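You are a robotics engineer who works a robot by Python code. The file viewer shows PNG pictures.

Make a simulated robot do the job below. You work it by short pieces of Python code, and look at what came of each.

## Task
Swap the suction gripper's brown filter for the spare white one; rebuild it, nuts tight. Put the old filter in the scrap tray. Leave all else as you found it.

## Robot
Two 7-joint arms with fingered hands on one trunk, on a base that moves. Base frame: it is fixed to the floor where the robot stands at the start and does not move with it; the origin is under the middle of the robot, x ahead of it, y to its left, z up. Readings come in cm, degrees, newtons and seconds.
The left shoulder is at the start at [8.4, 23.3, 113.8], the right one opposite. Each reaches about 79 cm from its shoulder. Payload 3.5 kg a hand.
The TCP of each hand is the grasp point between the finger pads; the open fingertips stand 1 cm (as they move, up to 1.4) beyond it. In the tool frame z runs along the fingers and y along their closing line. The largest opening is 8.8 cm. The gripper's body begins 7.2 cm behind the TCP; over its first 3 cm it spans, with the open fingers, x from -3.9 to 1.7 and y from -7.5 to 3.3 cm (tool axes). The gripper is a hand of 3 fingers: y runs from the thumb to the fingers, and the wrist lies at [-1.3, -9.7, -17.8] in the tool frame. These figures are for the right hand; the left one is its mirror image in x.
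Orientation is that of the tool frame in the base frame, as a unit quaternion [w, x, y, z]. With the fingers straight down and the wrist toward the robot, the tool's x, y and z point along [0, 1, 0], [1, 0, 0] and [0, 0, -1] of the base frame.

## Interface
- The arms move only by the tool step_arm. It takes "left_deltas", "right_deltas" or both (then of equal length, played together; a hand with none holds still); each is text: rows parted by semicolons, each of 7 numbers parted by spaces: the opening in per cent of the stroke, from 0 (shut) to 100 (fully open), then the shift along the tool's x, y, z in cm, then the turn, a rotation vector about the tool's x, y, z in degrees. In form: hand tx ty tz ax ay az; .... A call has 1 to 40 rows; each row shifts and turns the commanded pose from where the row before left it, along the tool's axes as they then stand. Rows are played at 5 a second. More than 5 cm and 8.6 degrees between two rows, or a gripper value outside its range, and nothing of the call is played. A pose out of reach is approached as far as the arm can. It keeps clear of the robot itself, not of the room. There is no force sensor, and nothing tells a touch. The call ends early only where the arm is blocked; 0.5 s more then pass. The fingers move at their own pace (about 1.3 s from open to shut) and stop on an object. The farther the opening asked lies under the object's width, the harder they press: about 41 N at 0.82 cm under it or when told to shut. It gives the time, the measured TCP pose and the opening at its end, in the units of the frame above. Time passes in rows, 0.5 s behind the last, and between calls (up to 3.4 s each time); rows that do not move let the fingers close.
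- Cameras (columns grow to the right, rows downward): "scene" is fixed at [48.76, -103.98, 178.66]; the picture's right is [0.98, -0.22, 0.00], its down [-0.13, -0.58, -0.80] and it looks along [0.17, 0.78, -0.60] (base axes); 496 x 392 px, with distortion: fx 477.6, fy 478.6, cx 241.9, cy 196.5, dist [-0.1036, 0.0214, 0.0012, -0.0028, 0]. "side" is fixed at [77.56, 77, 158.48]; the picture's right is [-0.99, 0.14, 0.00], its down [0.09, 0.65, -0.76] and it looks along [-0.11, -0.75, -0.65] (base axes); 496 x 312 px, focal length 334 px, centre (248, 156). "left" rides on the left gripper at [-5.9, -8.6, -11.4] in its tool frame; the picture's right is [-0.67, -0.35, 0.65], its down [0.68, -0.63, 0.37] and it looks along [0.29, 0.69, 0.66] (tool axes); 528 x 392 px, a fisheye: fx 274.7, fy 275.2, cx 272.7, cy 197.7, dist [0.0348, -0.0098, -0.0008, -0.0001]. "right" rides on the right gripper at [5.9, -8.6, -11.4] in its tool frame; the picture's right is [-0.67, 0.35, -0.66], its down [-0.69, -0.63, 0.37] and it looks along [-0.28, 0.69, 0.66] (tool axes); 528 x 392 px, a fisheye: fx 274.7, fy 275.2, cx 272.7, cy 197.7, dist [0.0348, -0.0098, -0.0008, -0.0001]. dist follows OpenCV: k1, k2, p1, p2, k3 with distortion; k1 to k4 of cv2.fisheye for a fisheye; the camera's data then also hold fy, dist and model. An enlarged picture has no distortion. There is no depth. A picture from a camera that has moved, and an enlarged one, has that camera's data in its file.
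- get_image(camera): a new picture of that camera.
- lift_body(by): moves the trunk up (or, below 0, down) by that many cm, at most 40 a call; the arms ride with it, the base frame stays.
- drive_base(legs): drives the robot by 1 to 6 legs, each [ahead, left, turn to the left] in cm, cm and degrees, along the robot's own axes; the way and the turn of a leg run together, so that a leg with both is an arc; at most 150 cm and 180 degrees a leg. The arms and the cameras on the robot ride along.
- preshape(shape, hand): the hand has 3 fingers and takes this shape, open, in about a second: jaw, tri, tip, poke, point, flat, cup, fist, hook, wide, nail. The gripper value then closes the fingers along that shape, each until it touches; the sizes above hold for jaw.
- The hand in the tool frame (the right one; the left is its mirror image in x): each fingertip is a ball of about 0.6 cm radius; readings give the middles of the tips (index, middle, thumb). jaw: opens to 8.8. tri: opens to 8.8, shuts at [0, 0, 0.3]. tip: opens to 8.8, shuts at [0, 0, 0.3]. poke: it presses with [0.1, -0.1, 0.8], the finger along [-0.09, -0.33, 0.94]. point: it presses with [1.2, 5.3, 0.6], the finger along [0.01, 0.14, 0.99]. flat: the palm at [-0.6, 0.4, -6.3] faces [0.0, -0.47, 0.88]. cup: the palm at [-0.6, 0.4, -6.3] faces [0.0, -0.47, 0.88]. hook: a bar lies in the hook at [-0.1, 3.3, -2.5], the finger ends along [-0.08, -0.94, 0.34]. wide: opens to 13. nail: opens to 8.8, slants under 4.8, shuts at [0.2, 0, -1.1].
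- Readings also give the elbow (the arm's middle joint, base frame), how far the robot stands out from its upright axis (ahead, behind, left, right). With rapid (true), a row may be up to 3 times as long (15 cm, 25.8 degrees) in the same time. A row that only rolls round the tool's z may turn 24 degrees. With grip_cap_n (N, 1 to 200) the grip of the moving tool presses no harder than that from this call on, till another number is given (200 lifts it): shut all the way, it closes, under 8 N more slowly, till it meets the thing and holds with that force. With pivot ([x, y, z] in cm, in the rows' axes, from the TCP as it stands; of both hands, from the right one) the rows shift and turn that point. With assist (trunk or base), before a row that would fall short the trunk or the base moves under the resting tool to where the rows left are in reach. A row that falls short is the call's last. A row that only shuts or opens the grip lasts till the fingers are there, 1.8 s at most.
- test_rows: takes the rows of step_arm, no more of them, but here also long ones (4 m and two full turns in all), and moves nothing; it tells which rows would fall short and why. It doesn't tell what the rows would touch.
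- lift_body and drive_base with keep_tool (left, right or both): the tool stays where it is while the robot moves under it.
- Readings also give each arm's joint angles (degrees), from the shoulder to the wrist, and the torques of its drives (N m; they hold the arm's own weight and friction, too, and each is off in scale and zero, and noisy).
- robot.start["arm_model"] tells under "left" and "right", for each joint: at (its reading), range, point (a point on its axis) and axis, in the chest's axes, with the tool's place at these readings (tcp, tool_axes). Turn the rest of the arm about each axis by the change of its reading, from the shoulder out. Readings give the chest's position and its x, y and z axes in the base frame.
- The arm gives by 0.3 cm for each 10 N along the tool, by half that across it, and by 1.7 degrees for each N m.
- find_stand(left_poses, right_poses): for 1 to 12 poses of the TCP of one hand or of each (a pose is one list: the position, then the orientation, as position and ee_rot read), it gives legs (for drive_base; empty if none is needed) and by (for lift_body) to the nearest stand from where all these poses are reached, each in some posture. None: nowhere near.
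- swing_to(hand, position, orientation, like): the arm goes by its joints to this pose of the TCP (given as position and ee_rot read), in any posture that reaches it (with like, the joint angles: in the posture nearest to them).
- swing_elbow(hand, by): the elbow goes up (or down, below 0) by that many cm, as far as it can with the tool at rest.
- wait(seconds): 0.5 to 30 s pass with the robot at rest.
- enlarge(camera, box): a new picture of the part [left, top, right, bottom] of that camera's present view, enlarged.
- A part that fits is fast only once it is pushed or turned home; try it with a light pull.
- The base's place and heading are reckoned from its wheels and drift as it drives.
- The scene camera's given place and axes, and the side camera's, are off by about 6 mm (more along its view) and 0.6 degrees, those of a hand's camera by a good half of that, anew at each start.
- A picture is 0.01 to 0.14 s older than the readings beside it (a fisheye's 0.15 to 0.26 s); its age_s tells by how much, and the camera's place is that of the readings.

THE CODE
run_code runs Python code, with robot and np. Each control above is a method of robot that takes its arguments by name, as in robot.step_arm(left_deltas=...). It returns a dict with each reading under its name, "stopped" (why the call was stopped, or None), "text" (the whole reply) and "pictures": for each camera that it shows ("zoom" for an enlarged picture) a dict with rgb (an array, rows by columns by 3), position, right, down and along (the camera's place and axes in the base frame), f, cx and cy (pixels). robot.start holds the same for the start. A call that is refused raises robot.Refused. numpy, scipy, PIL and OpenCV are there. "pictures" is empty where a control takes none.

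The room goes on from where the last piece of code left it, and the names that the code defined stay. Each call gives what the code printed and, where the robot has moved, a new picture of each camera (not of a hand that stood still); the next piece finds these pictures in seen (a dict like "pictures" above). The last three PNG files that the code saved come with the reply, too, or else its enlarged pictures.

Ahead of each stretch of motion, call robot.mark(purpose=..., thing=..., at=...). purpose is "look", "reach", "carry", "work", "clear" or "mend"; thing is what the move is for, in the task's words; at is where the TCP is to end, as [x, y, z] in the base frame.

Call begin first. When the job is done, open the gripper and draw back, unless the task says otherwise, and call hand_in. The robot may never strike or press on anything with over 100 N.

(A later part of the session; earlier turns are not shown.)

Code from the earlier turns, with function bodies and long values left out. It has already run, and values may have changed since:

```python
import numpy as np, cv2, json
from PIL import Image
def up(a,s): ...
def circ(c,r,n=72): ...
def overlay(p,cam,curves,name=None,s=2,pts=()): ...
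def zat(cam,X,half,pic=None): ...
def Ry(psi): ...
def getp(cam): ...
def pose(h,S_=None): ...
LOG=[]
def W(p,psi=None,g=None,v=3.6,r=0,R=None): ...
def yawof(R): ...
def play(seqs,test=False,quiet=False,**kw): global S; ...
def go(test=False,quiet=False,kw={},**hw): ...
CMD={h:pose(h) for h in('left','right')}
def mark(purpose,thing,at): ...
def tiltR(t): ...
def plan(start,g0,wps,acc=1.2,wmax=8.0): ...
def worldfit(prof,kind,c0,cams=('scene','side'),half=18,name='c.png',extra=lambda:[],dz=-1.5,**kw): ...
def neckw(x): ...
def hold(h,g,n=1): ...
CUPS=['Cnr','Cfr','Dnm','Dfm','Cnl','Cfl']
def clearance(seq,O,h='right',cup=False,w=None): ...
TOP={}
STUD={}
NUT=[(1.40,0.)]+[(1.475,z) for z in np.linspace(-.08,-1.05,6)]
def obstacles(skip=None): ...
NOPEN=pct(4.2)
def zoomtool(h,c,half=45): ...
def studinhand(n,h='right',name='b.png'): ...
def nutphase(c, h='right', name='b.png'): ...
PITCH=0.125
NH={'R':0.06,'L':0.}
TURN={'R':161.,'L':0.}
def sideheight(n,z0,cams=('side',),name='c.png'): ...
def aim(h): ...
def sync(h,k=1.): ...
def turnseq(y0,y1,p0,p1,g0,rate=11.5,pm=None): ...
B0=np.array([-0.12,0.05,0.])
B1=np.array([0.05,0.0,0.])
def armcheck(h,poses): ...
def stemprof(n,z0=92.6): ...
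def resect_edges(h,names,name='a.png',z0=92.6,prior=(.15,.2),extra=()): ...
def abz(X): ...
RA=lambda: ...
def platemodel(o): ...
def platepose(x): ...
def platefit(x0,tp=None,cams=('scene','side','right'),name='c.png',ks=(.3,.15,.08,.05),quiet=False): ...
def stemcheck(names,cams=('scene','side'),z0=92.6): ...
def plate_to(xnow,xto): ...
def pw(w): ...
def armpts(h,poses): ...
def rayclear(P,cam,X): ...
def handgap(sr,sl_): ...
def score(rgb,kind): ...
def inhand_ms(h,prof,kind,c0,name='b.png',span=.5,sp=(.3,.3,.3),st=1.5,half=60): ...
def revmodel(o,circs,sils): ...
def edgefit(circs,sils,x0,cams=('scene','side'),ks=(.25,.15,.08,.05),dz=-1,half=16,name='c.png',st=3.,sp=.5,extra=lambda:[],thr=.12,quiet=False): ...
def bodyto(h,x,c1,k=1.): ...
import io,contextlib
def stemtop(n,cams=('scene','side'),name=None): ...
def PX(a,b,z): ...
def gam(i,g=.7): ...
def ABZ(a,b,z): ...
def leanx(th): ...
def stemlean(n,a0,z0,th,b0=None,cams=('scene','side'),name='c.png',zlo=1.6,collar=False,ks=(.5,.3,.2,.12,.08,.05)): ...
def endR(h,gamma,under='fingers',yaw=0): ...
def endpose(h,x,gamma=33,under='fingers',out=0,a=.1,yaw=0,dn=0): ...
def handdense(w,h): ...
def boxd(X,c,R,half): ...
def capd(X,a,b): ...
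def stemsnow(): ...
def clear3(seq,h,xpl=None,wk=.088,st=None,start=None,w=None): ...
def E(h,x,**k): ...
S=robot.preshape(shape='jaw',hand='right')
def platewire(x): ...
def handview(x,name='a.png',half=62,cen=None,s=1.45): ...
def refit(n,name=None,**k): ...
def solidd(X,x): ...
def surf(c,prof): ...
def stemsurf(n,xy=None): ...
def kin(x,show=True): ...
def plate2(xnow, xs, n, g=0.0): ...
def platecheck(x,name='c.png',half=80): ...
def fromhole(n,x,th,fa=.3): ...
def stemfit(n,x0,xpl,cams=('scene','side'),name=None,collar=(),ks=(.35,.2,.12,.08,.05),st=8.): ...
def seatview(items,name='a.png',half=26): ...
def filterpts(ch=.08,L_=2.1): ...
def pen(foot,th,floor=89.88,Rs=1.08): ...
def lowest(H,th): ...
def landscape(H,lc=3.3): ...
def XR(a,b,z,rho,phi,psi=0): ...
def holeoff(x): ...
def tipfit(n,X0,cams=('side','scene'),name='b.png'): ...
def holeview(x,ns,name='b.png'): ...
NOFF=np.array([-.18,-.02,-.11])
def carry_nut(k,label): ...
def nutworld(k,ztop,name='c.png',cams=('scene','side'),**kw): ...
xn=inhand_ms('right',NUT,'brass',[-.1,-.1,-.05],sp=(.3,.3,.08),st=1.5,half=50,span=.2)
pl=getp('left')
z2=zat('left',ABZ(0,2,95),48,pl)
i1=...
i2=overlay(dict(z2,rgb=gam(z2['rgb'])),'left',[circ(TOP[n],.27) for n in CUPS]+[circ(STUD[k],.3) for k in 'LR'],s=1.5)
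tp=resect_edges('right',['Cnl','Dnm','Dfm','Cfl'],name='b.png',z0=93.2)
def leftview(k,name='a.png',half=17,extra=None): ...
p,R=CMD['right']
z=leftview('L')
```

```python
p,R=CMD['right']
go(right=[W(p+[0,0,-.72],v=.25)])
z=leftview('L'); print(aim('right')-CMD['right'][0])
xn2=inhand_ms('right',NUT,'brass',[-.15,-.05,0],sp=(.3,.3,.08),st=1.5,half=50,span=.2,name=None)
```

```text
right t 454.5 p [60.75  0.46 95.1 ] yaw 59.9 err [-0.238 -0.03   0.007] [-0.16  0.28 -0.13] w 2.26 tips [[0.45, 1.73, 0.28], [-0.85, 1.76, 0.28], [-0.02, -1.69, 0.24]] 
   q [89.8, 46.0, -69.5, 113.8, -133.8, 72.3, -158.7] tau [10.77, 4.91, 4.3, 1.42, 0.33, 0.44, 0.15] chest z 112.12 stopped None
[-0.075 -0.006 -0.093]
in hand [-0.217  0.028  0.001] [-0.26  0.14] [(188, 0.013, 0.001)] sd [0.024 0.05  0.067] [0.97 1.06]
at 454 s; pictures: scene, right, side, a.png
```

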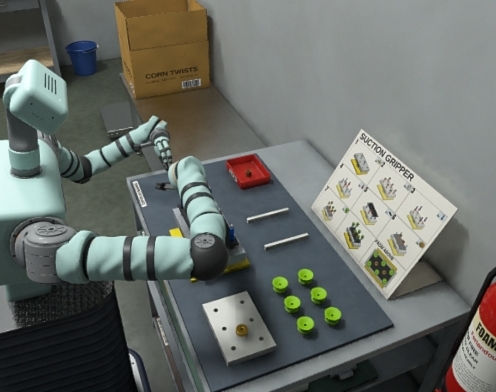

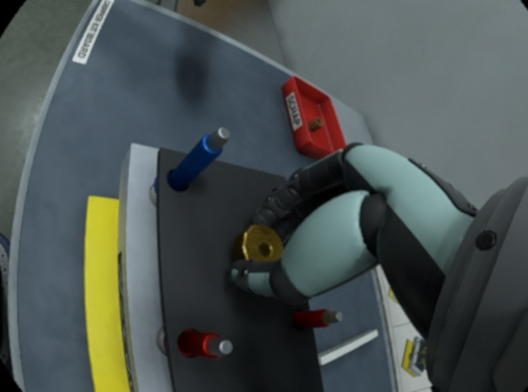

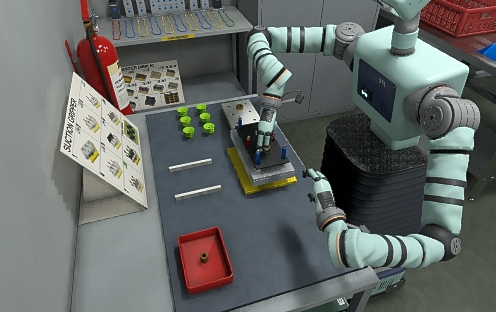

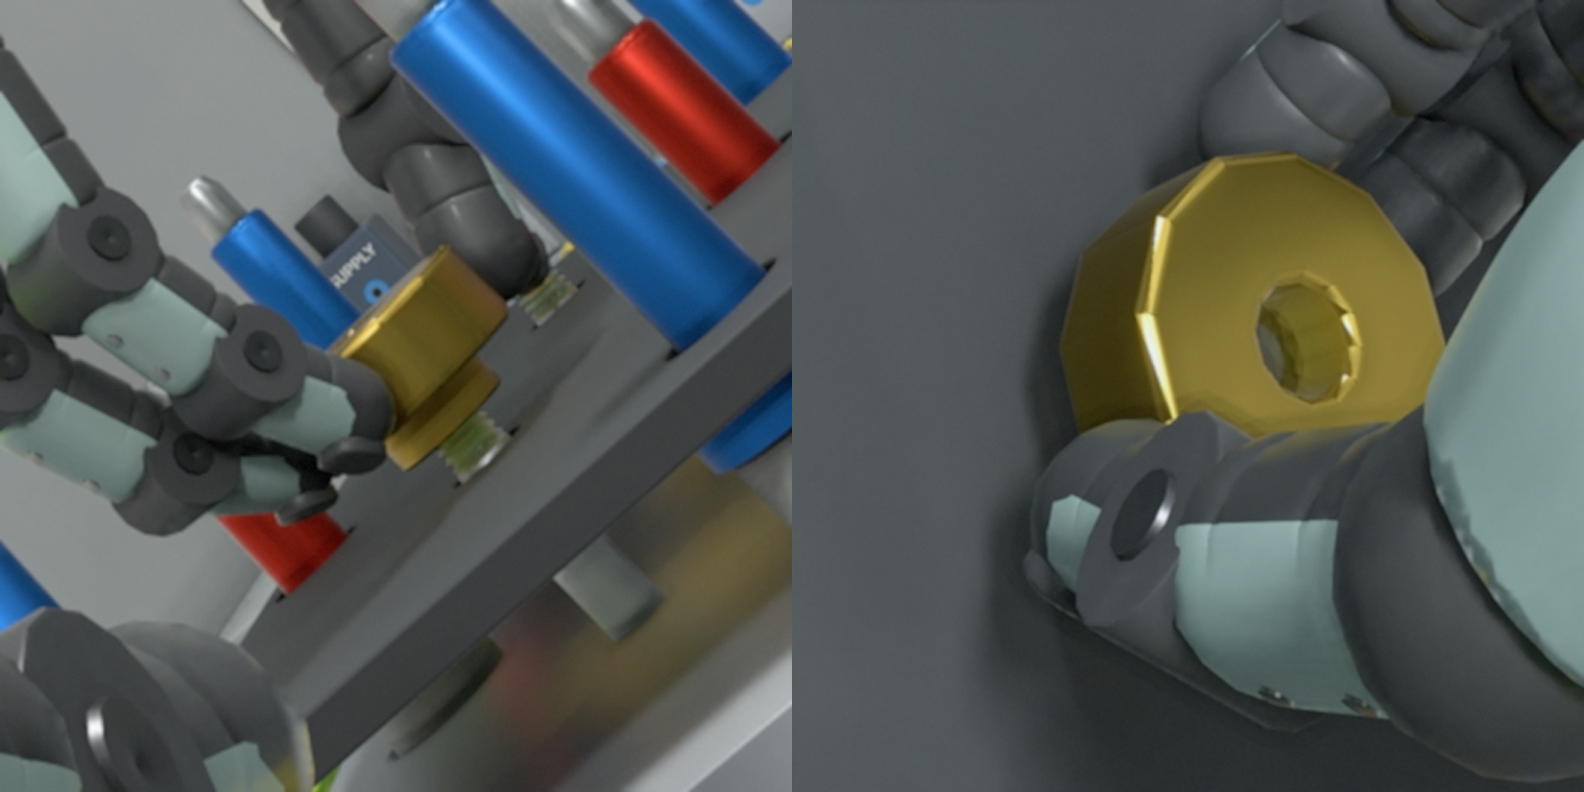

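```python
def orbit(y0,y1,c0,c1,off,g,rate=8.3):
    tot=abs(y1-y0); ramp=[2.5,5.5]; n=max(1,int(np.ceil((tot-2*sum(ramp))/rate))); st=np.array(ramp+[(tot-2*sum(ramp))/n]*n+ramp[::-1]); s=np.cumsum(st)/tot
    return [(c0+(c1-c0)*f-Ry(y0+(y1-y0)*f)@off,Ry(y0+(y1-y0)*f),g) for f in s]
off=np.array([-.19,0,0]); p,R=CMD['right']; c0=p+R@off; c1=np.array([*STUD['L'][:2],p[2]-.11])-[-.1,.07,0]
print(c0,c1)
seq=orbit(60,-135,c0,c1,off,0.)
mark('work','screw the left nut on',c1); play({'right':seq},test=True); play({'right':seq})
print('rise',sideheight('L',.45,cams=('side','scene'),name='c.png'),'aim',aim('right')-CMD['right'][0])
xw=nutworld('L',95.15,name='b.png'); z=leftview('L')
xn2=inhand_ms('right',NUT,'brass',[-.15,-.05,0],sp=(.3,.3,.08),st=1.5,half=50,span=.2,name=None)
```

```text
[61.152  0.395 95.093] [61.353  0.392 94.983]
26 rows: every row is in reach
right fingertips at the last pose, as now bent (base frame): [[60.6, -1.3, 94.7], [59.5, -0.4, 94.7], [62.6, 1.4, 94.8]]
right t 460.2 p [61.59  0.21 94.98] yaw -135.0 err [ 0.102 -0.048 -0.003] [-0.62  0.01 -0.03] w 2.21 tips [[0.46, 1.6, 0.26], [-0.81, 1.87, 0.29], [-0.18, -1.65, 0.19]] 
   q [112.2, 11.5, -95.1, 51.3, -113.4, 148.5, -35.7] tau [14.17, 5.07, 3.96, -1.52, 1.16, 1.19, 0.03] chest z 112.1 stopped None
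rise 0.428 aim [ 0.033 -0.021 -0.003]
world [61.22   0.457 95.136] [ 0.38 -0.  ] [(75, 0.015, -0.007), (139, 0.014, -0.008)] sd [0.012 0.01  0.006] [0.4  0.86]
hub - stud top [-0.034  0.006 -1.057]
in hand [-0.196 -0.123 -0.002] [-0.4   0.45] [(123, 0.019, -0.0)] sd [0.042 0.074 0.075] [1.34 1.13]
at 460 s; pictures: scene, right, side, c.png, b.png, a.png
```

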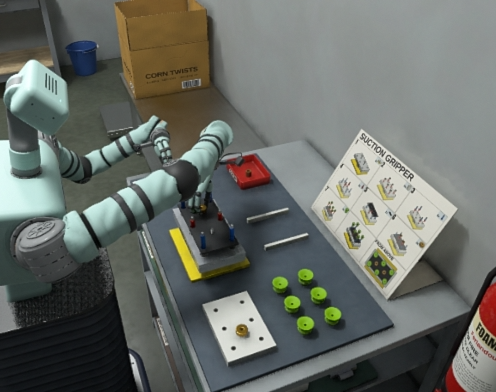

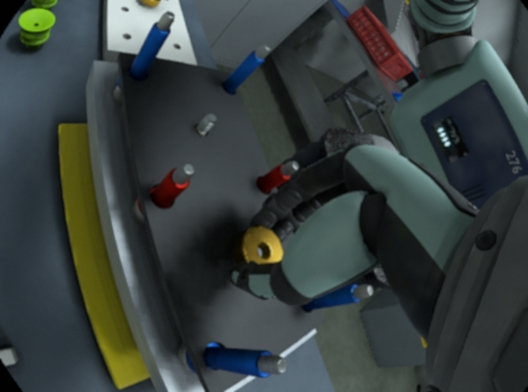

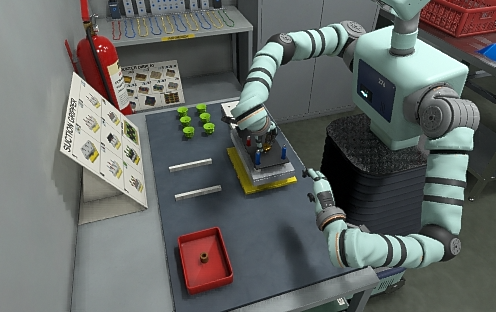

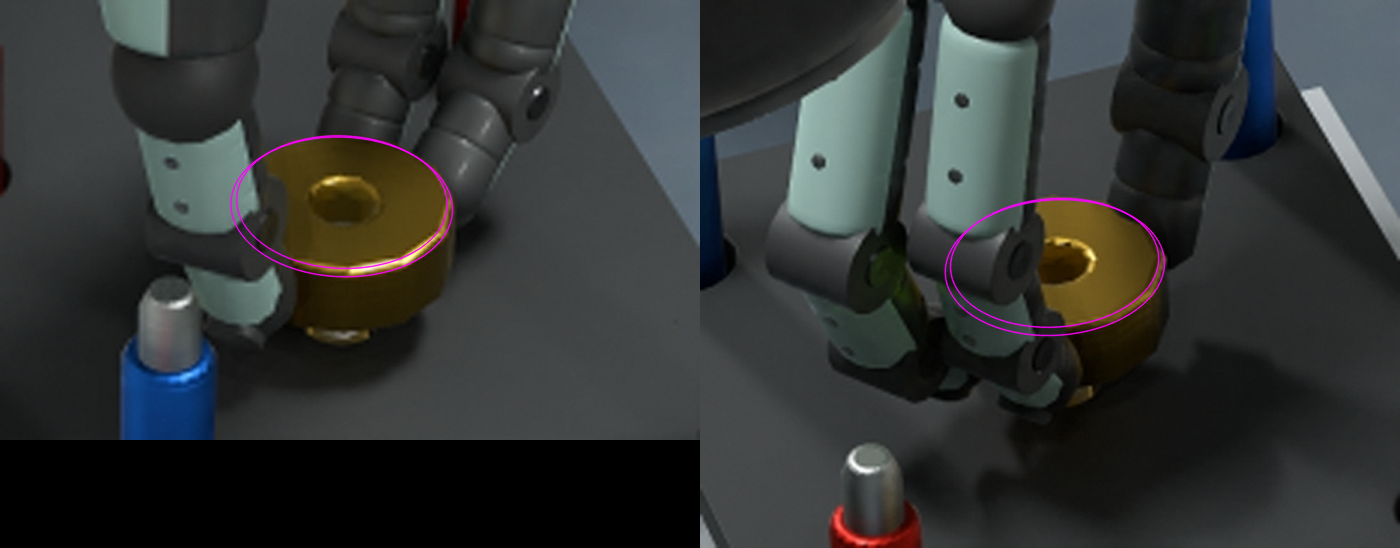

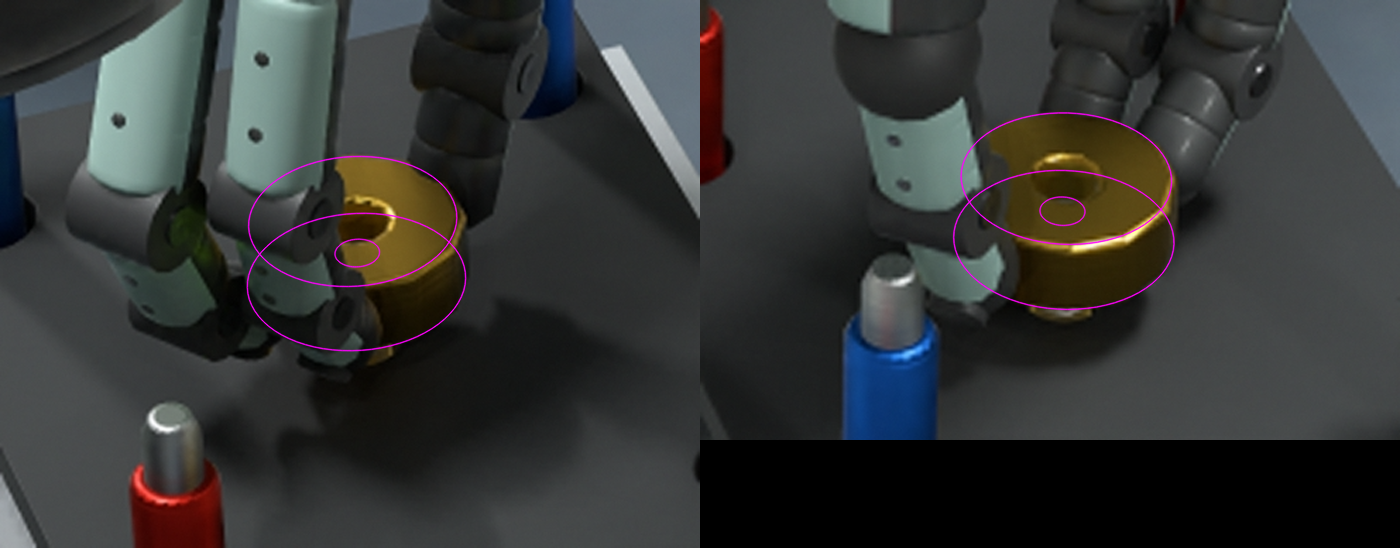

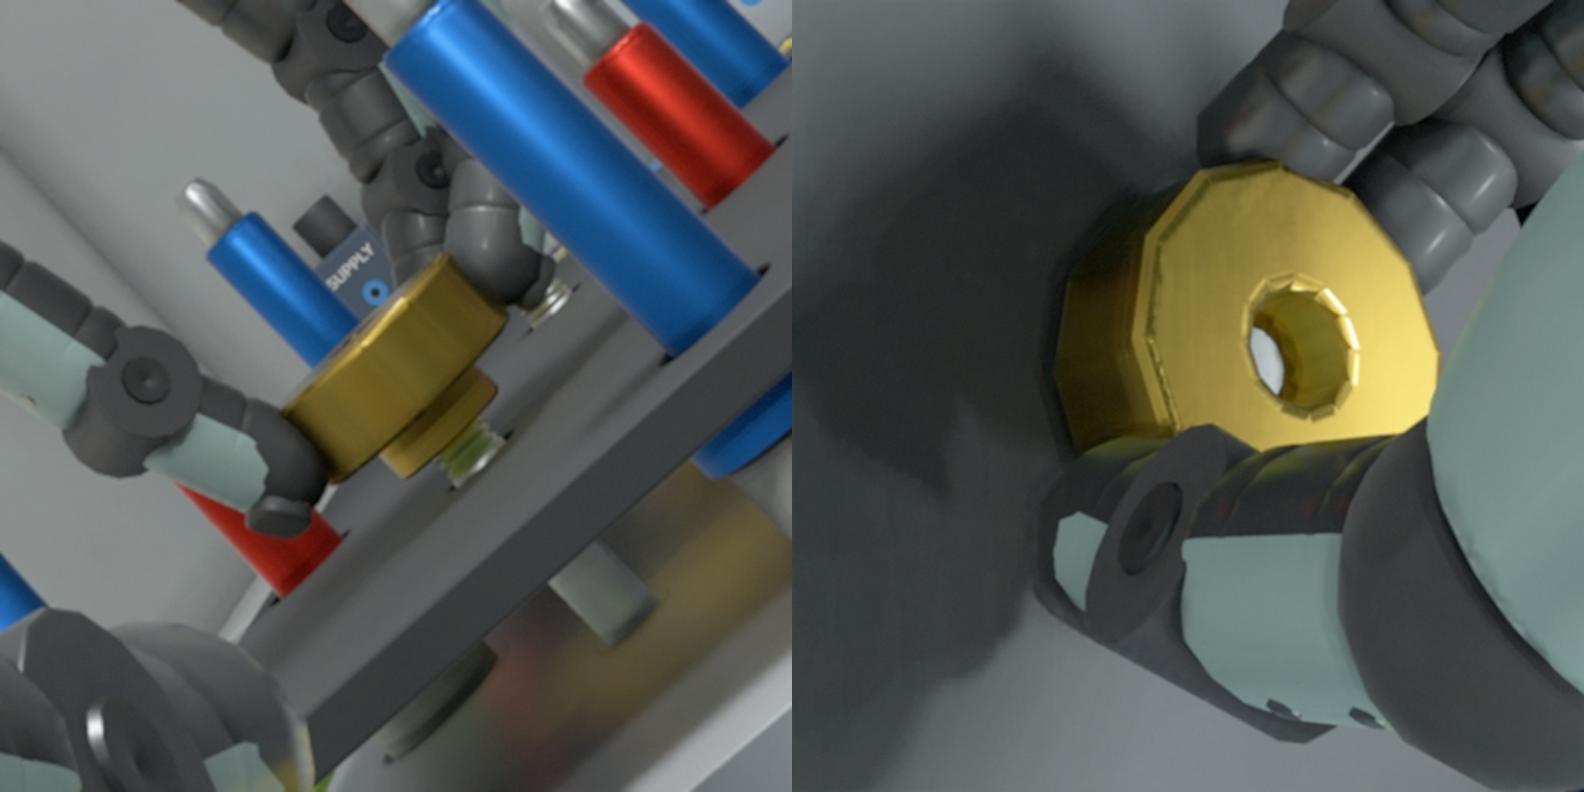

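```python
NH['L']=0.43; TURN['L']=195.
def screw(n,label,b0,b1,cap=15,y1=60.,y0=-135.,rate=11.5,name='c.png',dzc=0.):
    sync('right'); c=np.array([*STUD[n][:2],94.52+NH[n]+dzc]); p=CMD['right'][0]; mark('work','screw on '+label,c); d=PITCH*(y1-y0)/360
    bb=lambda y:b0+(b1-b0)*(y+135)/195; ya=round(yawof(CMD['right'][1]),3)
    play({'right':hold('right',NOPEN)+turnseq(ya,y1,p,c-bb(y1),NOPEN,rate=15,pm=c-bb((ya+y1)/2))+[(c-bb(y1),Ry(y1),0.)]},quiet=True,grip_cap_n=cap)
    t0=S['right_joint torques']; f0=S['right_fingertips']; a0=aim('right')-CMD['right'][0]
    play({'right':turnseq(y1,y0,c-bb(y1),c-bb(y0)-[0,0,d],0.,rate=rate,pm=c-bb((y0+y1)/2)-[0,0,d/2])},quiet=True); NH[n]-=d; TURN[n]+=y1-y0
    h1=sideheight(n,NH[n],cams=('side','scene'),name=name); print('t',S['time_s'],'turned',TURN[n],'rise',h1,'expected',round(NH[n],3),'yaw %.1f'%yawof(pose('right')[1]),'aim',a0.round(2),(aim('right')-CMD['right'][0]).round(2),'\n   ',t0,S['right_joint torques'],f0,S['right_fingertips'],S['stopped'])
    return abs(h1-NH[n])<0.04 and not S['stopped']
for i in range(3):
    if not screw('L','the left nut',B0,B1): break
z=leftview('L')
```

```text
t 470.7 turned 390.0 rise 0.361 expected 0.362 yaw -135.4 aim [-0.11 -0.02 -0.  ] [-0.12 -0.01  0.02] 
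    [11.22, 5.88, 4.52, -1.74, -0.02, 0.16, 0.08] [14.31, 7.97, 3.91, -3.15, 0.15, -0.16, 0.1] [[0.66, 1.69, 0.35], [-0.93, 1.56, 0.25], [0.0, -1.86, 0.15]] [[0.66, 1.69, 0.35], [-0.93, 1.56, 0.25], [0.08, -1.78, 0.31]] None
t 481.1 turned 585.0 rise 0.292 expected 0.295 yaw -135.3 aim [-0.02  0.02  0.03] [-0.01 -0.02  0.02] 
    [11.63, 5.94, 5.12, -1.44, -0.35, -0.45, 0.15] [14.2, 7.07, 4.0, -2.74, 0.55, 0.41, 0.05] [[0.48, 1.68, 0.35], [-0.87, 1.74, 0.25], [0.0, -1.97, 0.23]] [[0.48, 1.68, 0.35], [-1.03, 1.62, 0.3], [-0.04, -1.77, 0.24]] None
t 491.4 turned 780.0 rise 0.224 expected 0.227 yaw -135.3 aim [-0.03  0.04 -0.04] [ 0.   -0.05 -0.04] 
    [11.98, 5.55, 4.92, -1.06, 0.09, 0.0, 0.1] [13.67, 8.49, 3.12, -3.73, -0.27, -0.45, 0.08] [[0.48, 1.68, 0.35], [-1.01, 1.46, 0.26], [-0.01, -1.9, 0.12]] [[0.43, 1.8, 0.47], [-0.98, 1.56, 0.35], [-0.04, -1.8, 0.2]] None
at 492 s; pictures: scene, right, side, c.png, a.png
```

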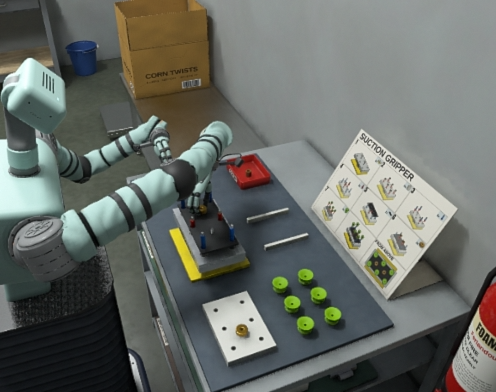

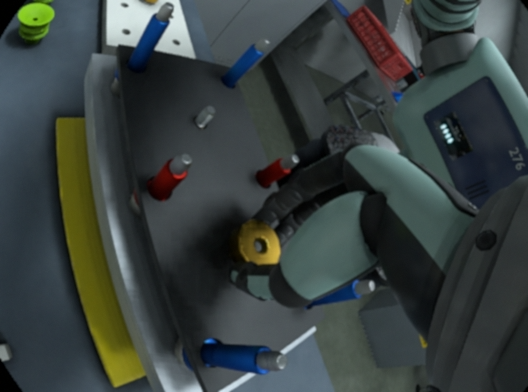

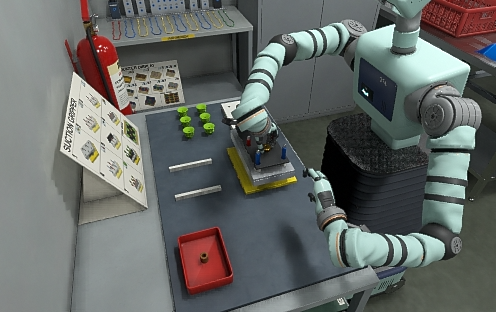

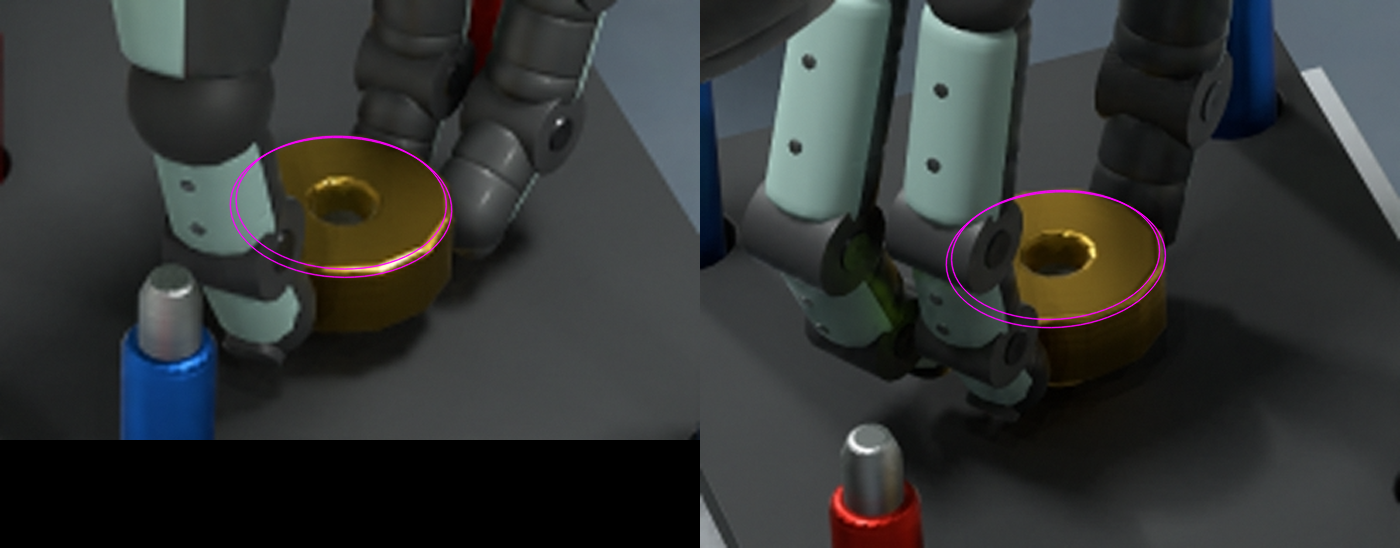

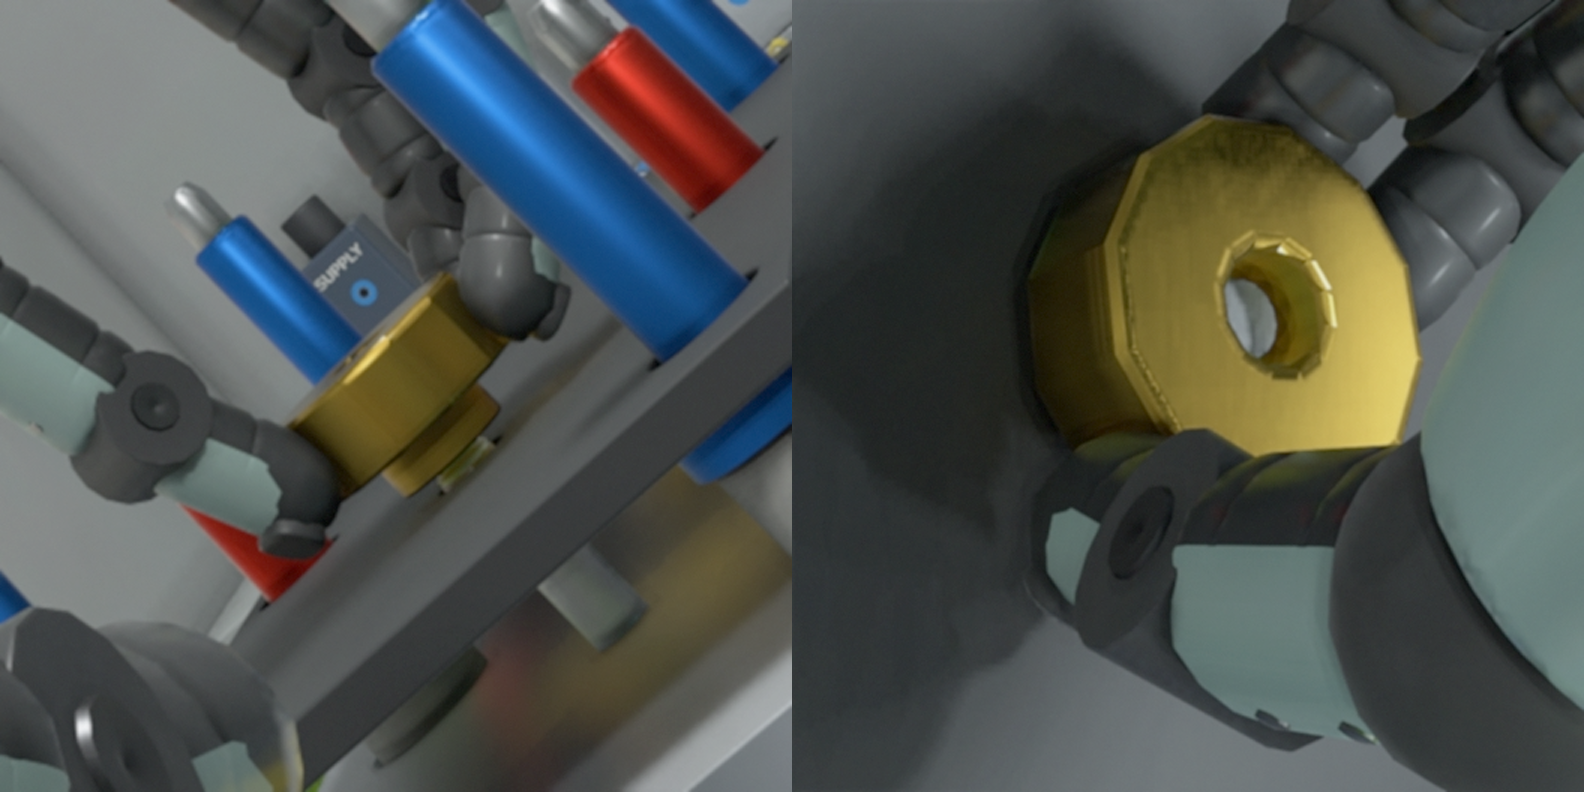

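```python
NH['L']=0.224
for i in range(3):
    if not screw('L','the left nut',B0,B1,dzc=.05): break
z=leftview('L'); X=studinhand('L',name=None); x=nutphase(X-[0,0,NH['L']+.13] if X is not None else np.array([0,-.1,-.15]),name='b.png')
```

```text
t 501.7 turned 975.0 rise 0.158 expected 0.156 yaw -135.5 aim [0.   0.05 0.01] [-0.06  0.05 -0.04] 
    [11.65, 5.86, 5.08, -1.69, -0.4, -0.19, 0.14] [14.33, 5.83, 4.63, -2.46, 0.94, 0.6, 0.04] [[0.48, 1.55, 0.27], [-0.93, 1.61, 0.35], [0.02, -1.93, 0.2]] [[0.64, 1.75, 0.27], [-0.96, 1.7, 0.28], [0.0, -1.86, 0.21]] None
t 512.7 turned 1170.0 rise 0.094 expected 0.089 yaw -135.3 aim [ 0.04  0.   -0.01] [0.04 0.03 0.05] 
    [10.67, 5.86, 3.97, 0.08, 0.25, 0.31, 0.1] [13.48, 7.75, 3.52, -3.64, -0.41, -0.5, 0.15] [[0.54, 1.45, 0.43], [-0.84, 1.48, 0.31], [-0.02, -1.93, 0.22]] [[0.47, 1.57, 0.36], [-0.86, 1.56, 0.4], [-0.11, -1.89, 0.26]] None
t 523.2 turned 1365.0 rise 0.023 expected 0.021 yaw -135.2 aim [ 0.03  0.02 -0.07] [ 0.03  0.05 -0.12] 
    [11.41, 5.72, 4.71, -1.06, -0.23, -0.23, 0.17] [13.54, 8.07, 2.96, -2.85, -0.15, 0.16, 0.14] [[0.49, 1.83, 0.26], [-0.91, 1.79, 0.3], [0.05, -1.85, 0.32]] [[0.65, 1.74, 0.27], [-1.0, 1.72, 0.33], [-0.01, -1.7, 0.1]] None
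stud in hand [ 0.119 -0.15  -0.068] area 1.22 real-cmd [-0.31   0.028 -0.085]
nut in hand [ 0.095 -0.12 ] r 1.432 phase in hand 17.7, in the room 27.1 score 323
at 523 s; pictures: scene, side, c.png, a.png, b.png
```

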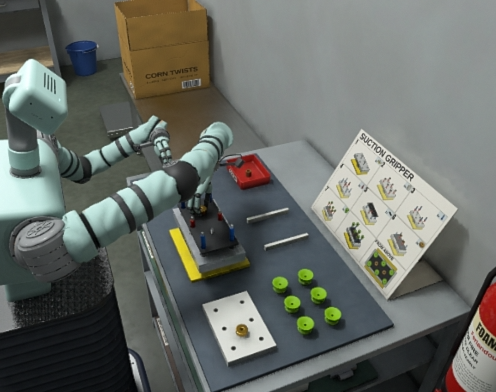

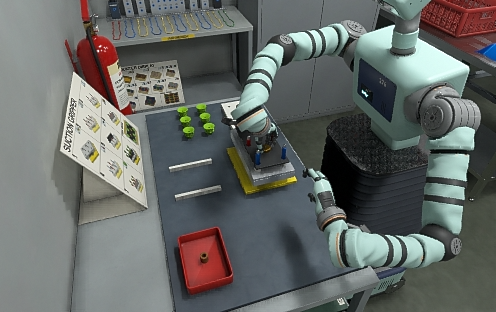

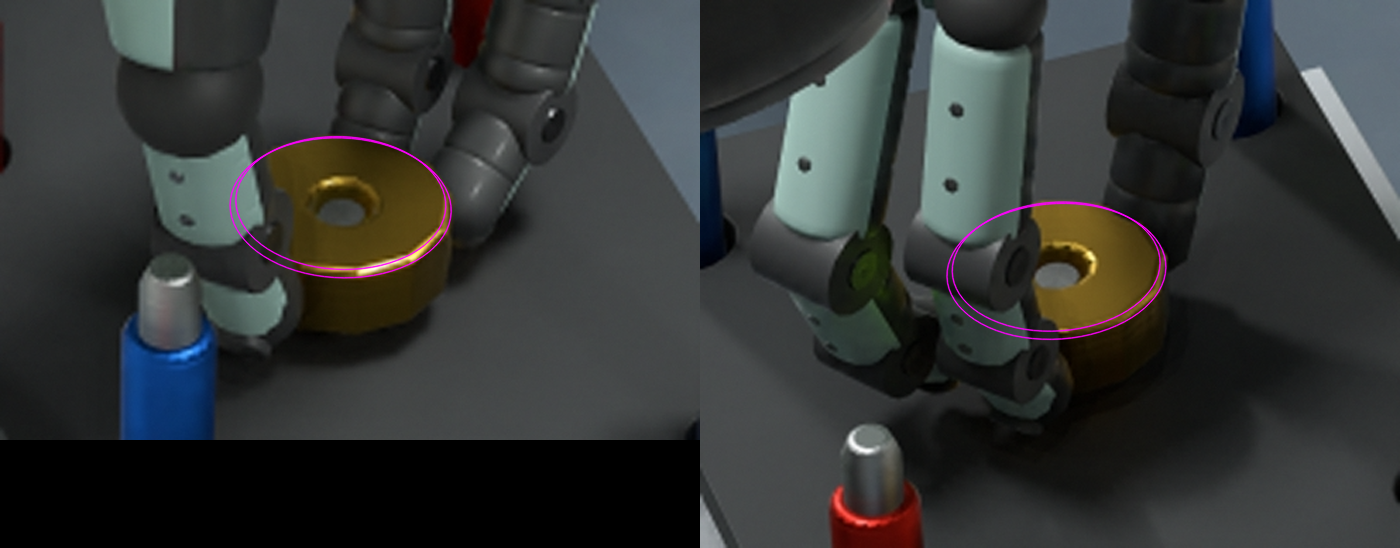

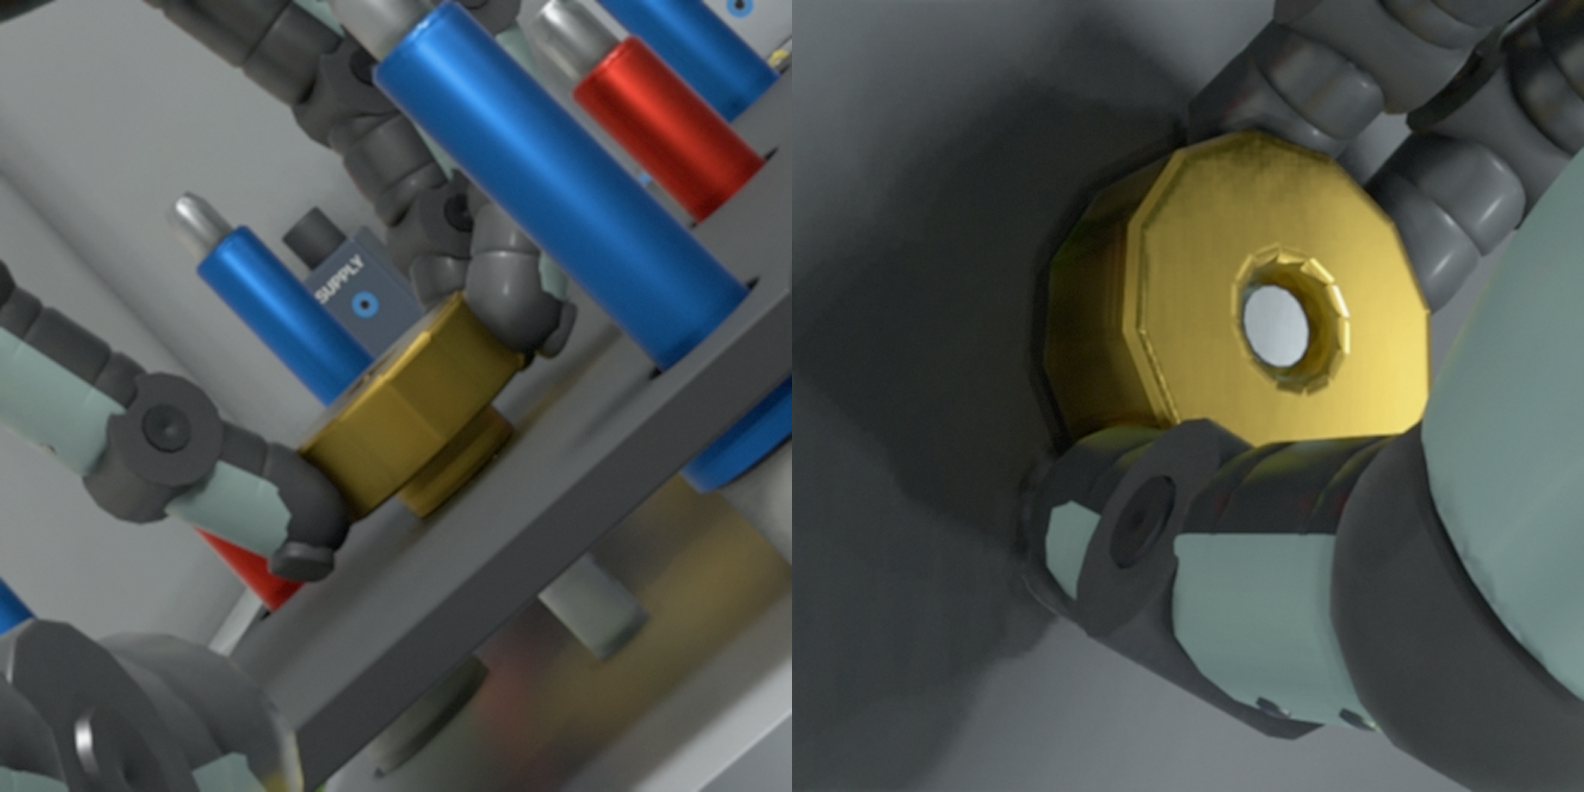

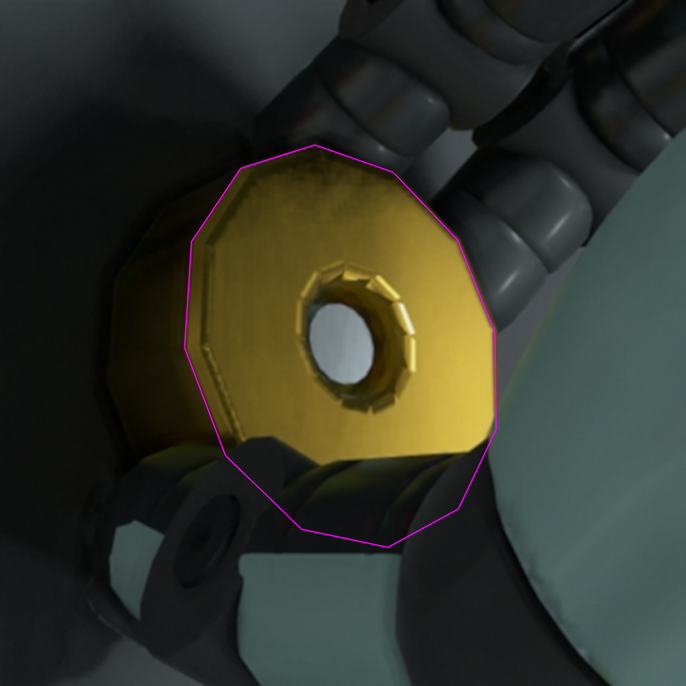

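```python
def nutstate(n,name='b.png'):
    with contextlib.redirect_stdout(io.StringIO()):
        X=studinhand(n,name=None); x=nutphase(X-[0,0,.14] if X is not None else np.array([0,-.1,-.15]),name=name)
    yw=yawof(pose('right')[1]); print('t',S['time_s'],'cmd yaw %.1f real %.1f'%(yawof(CMD['right'][1]),yw),'phase in hand %.1f room %.1f'%(x[2]%30,(yw+90-x[2])%30),'centre',x[:2].round(2),'tau',S['right_joint torques'],S['right_fingertips'],S['stopped']); return x
def regrip(n,b0,b1,y1,cap,z=94.55):
    sync('right'); c=np.array([*STUD[n][:2],z]); p=CMD['right'][0]; bb=lambda y:b0+(b1-b0)*(y+135)/195; ya=round(yawof(CMD['right'][1]),3)
    play({'right':hold('right',NOPEN)+turnseq(ya,y1,p,c-bb(y1),NOPEN,rate=15,pm=c-bb((ya+y1)/2))+[(c-bb(y1),Ry(y1),0.)]},quiet=True,grip_cap_n=cap)
def twist(dy,b0,b1,rate=7.):
    ya=yawof(CMD['right'][1]); p=CMD['right'][0]; n=max(2,int(np.ceil(abs(dy)/rate))+1); t=np.linspace(0,1,n+1)[1:]; s=t-np.sin(2*np.pi*t)/(2*np.pi)*(.15 if n>3 else 0)
    play({'right':[(p-(b1-b0)*dy*f/195+[0,0,PITCH*dy*f/360],Ry(ya+dy*f),0.) for f in s]},quiet=True)
B0=np.array([-.2,.04,0])
mark('work','tighten the left nut',[*STUD['L'][:2],94.55])
regrip('L',B0,B1,15.,41); nutstate('L',name='a.png')
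twist(-60,B0,B1); nutstate('L'); print(sideheight('L',0,cams=('side','scene')))
```

```text
t 529.0 cmd yaw 15.0 real 14.5 phase in hand 20.5 room 23.9 centre [ 0.09 -0.1 ] tau [11.23, 6.6, 4.35, -1.63, -0.47, 0.32, 0.1] [[0.43, 1.64, 0.39], [-1.0, 1.64, 0.26], [0.17, -1.67, 0.29]] None
t 531.8 cmd yaw -45.0 real -45.4 phase in hand 15.7 room 28.9 centre [ 0.04 -0.1 ] tau [12.22, 8.4, 3.29, -1.36, 0.32, 1.46, 0.08] [[0.71, 1.59, 0.26], [-1.09, 1.56, 0.29], [0.0, -1.7, 0.18]] None
0.003
at 532 s; pictures: scene, right, side, a.png, b.png, c.png
```

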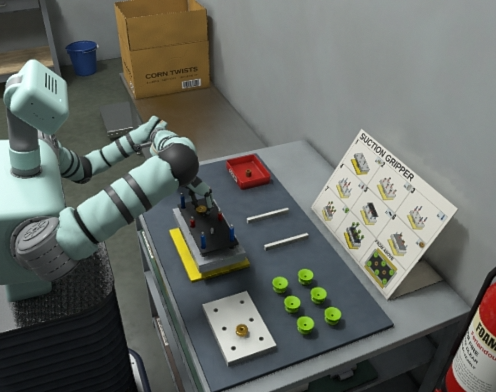

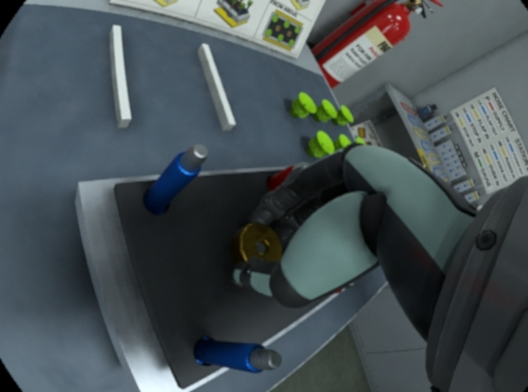

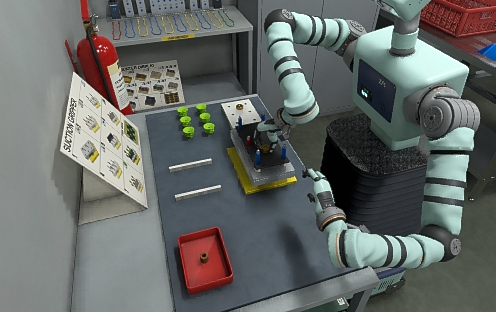

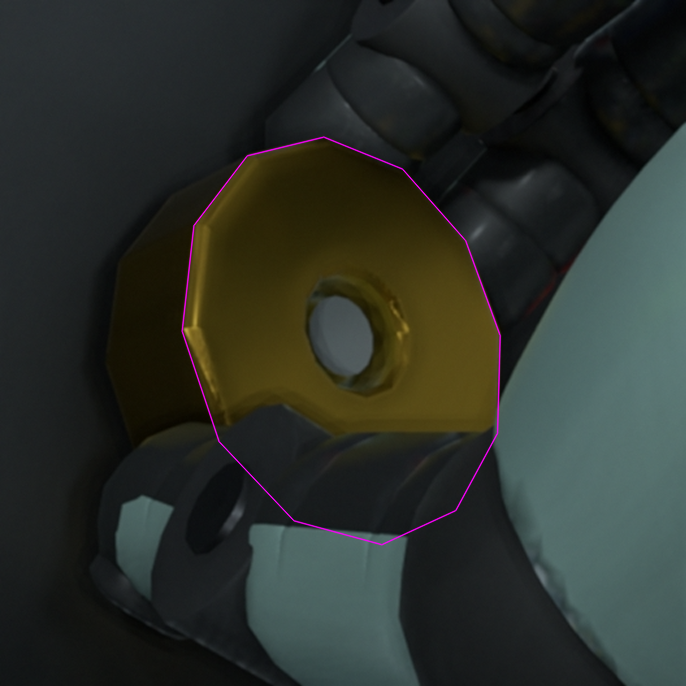

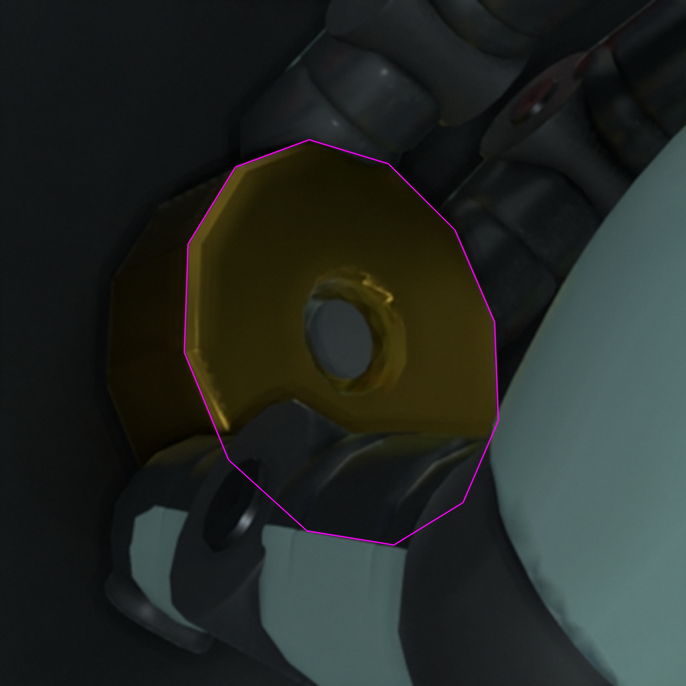

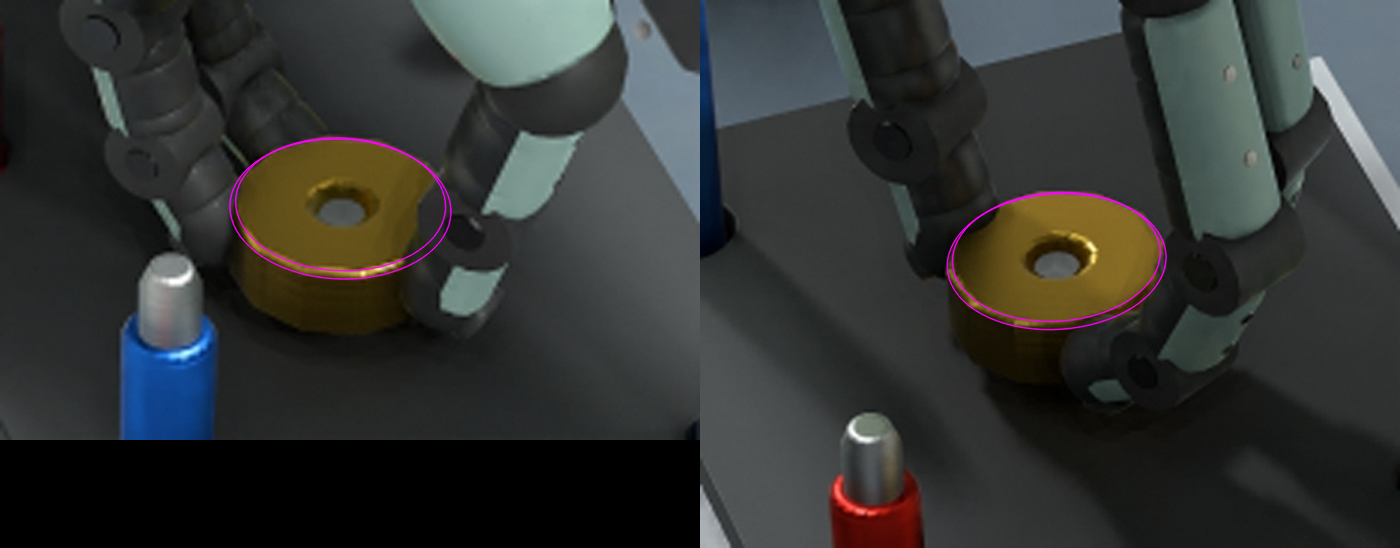

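```python
twist(-25,B0,B1,rate=5); nutstate('L')
```

```text
t 533.3 cmd yaw -70.0 real -70.4 phase in hand 15.2 room 4.4 centre [ 0.02 -0.09] tau [12.55, 7.77, 4.11, -1.39, 0.96, 1.28, 0.06] [[0.61, 1.64, 0.29], [-1.13, 1.57, 0.33], [-0.06, -1.69, 0.26]] None
at 533 s; pictures: scene, right, side, b.png
```

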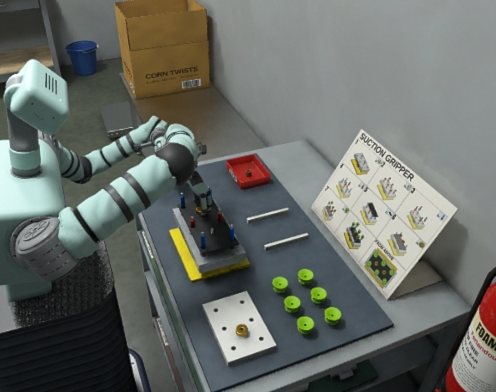

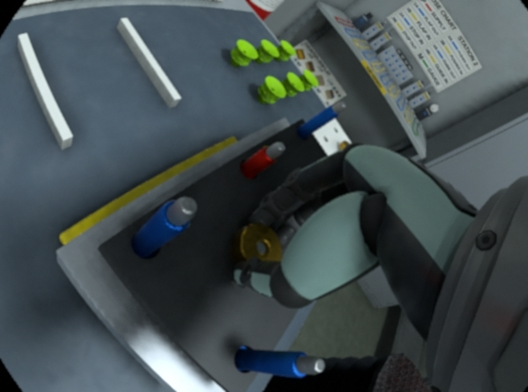

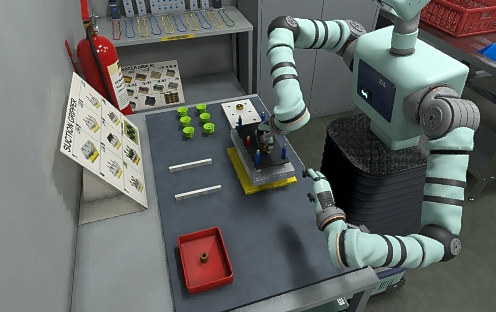

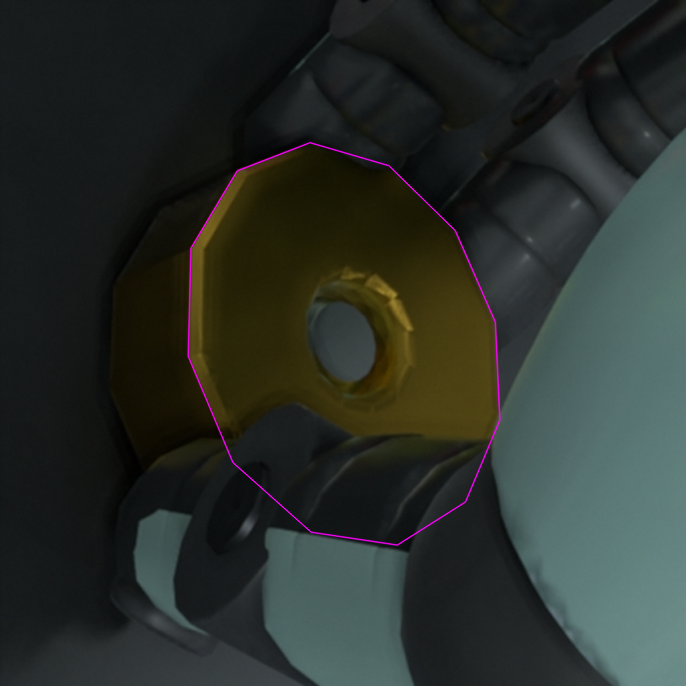

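```python
twist(-25,B0,B1,rate=5); nutstate('L'); print(sideheight('L',0,cams=('side','scene')))
for i in (30,31,52,53,54): print(LOG[i]['time_s'],LOG[i]['right_joint torques'])
```

```text
t 534.9 cmd yaw -95.0 real -95.3 phase in hand 11.5 room 13.2 centre [-0.   -0.15] tau [12.58, 8.01, 3.98, -1.07, 1.31, 1.93, 0.14] [[0.61, 1.5, 0.27], [-1.13, 1.57, 0.33], [-0.24, -1.68, 0.19]] None
-0.116
93.5 [11.36, 4.61, 4.65, -2.68, -0.55, 0.03, 0.08]
100.9 [14.09, 6.66, 4.86, -1.8, 0.18, 0.19, 0.13]
216.5 [13.76, 6.46, 4.43, -1.64, 1.3, 0.97, 0.06]
218.3 [11.95, 7.77, 3.41, -1.28, 1.11, 1.22, -0.01]
222.0 [12.01, 10.04, 3.18, -7.83, -1.48, 0.53, -0.09]
at 535 s; pictures: scene, right, side, b.png, c.png
```

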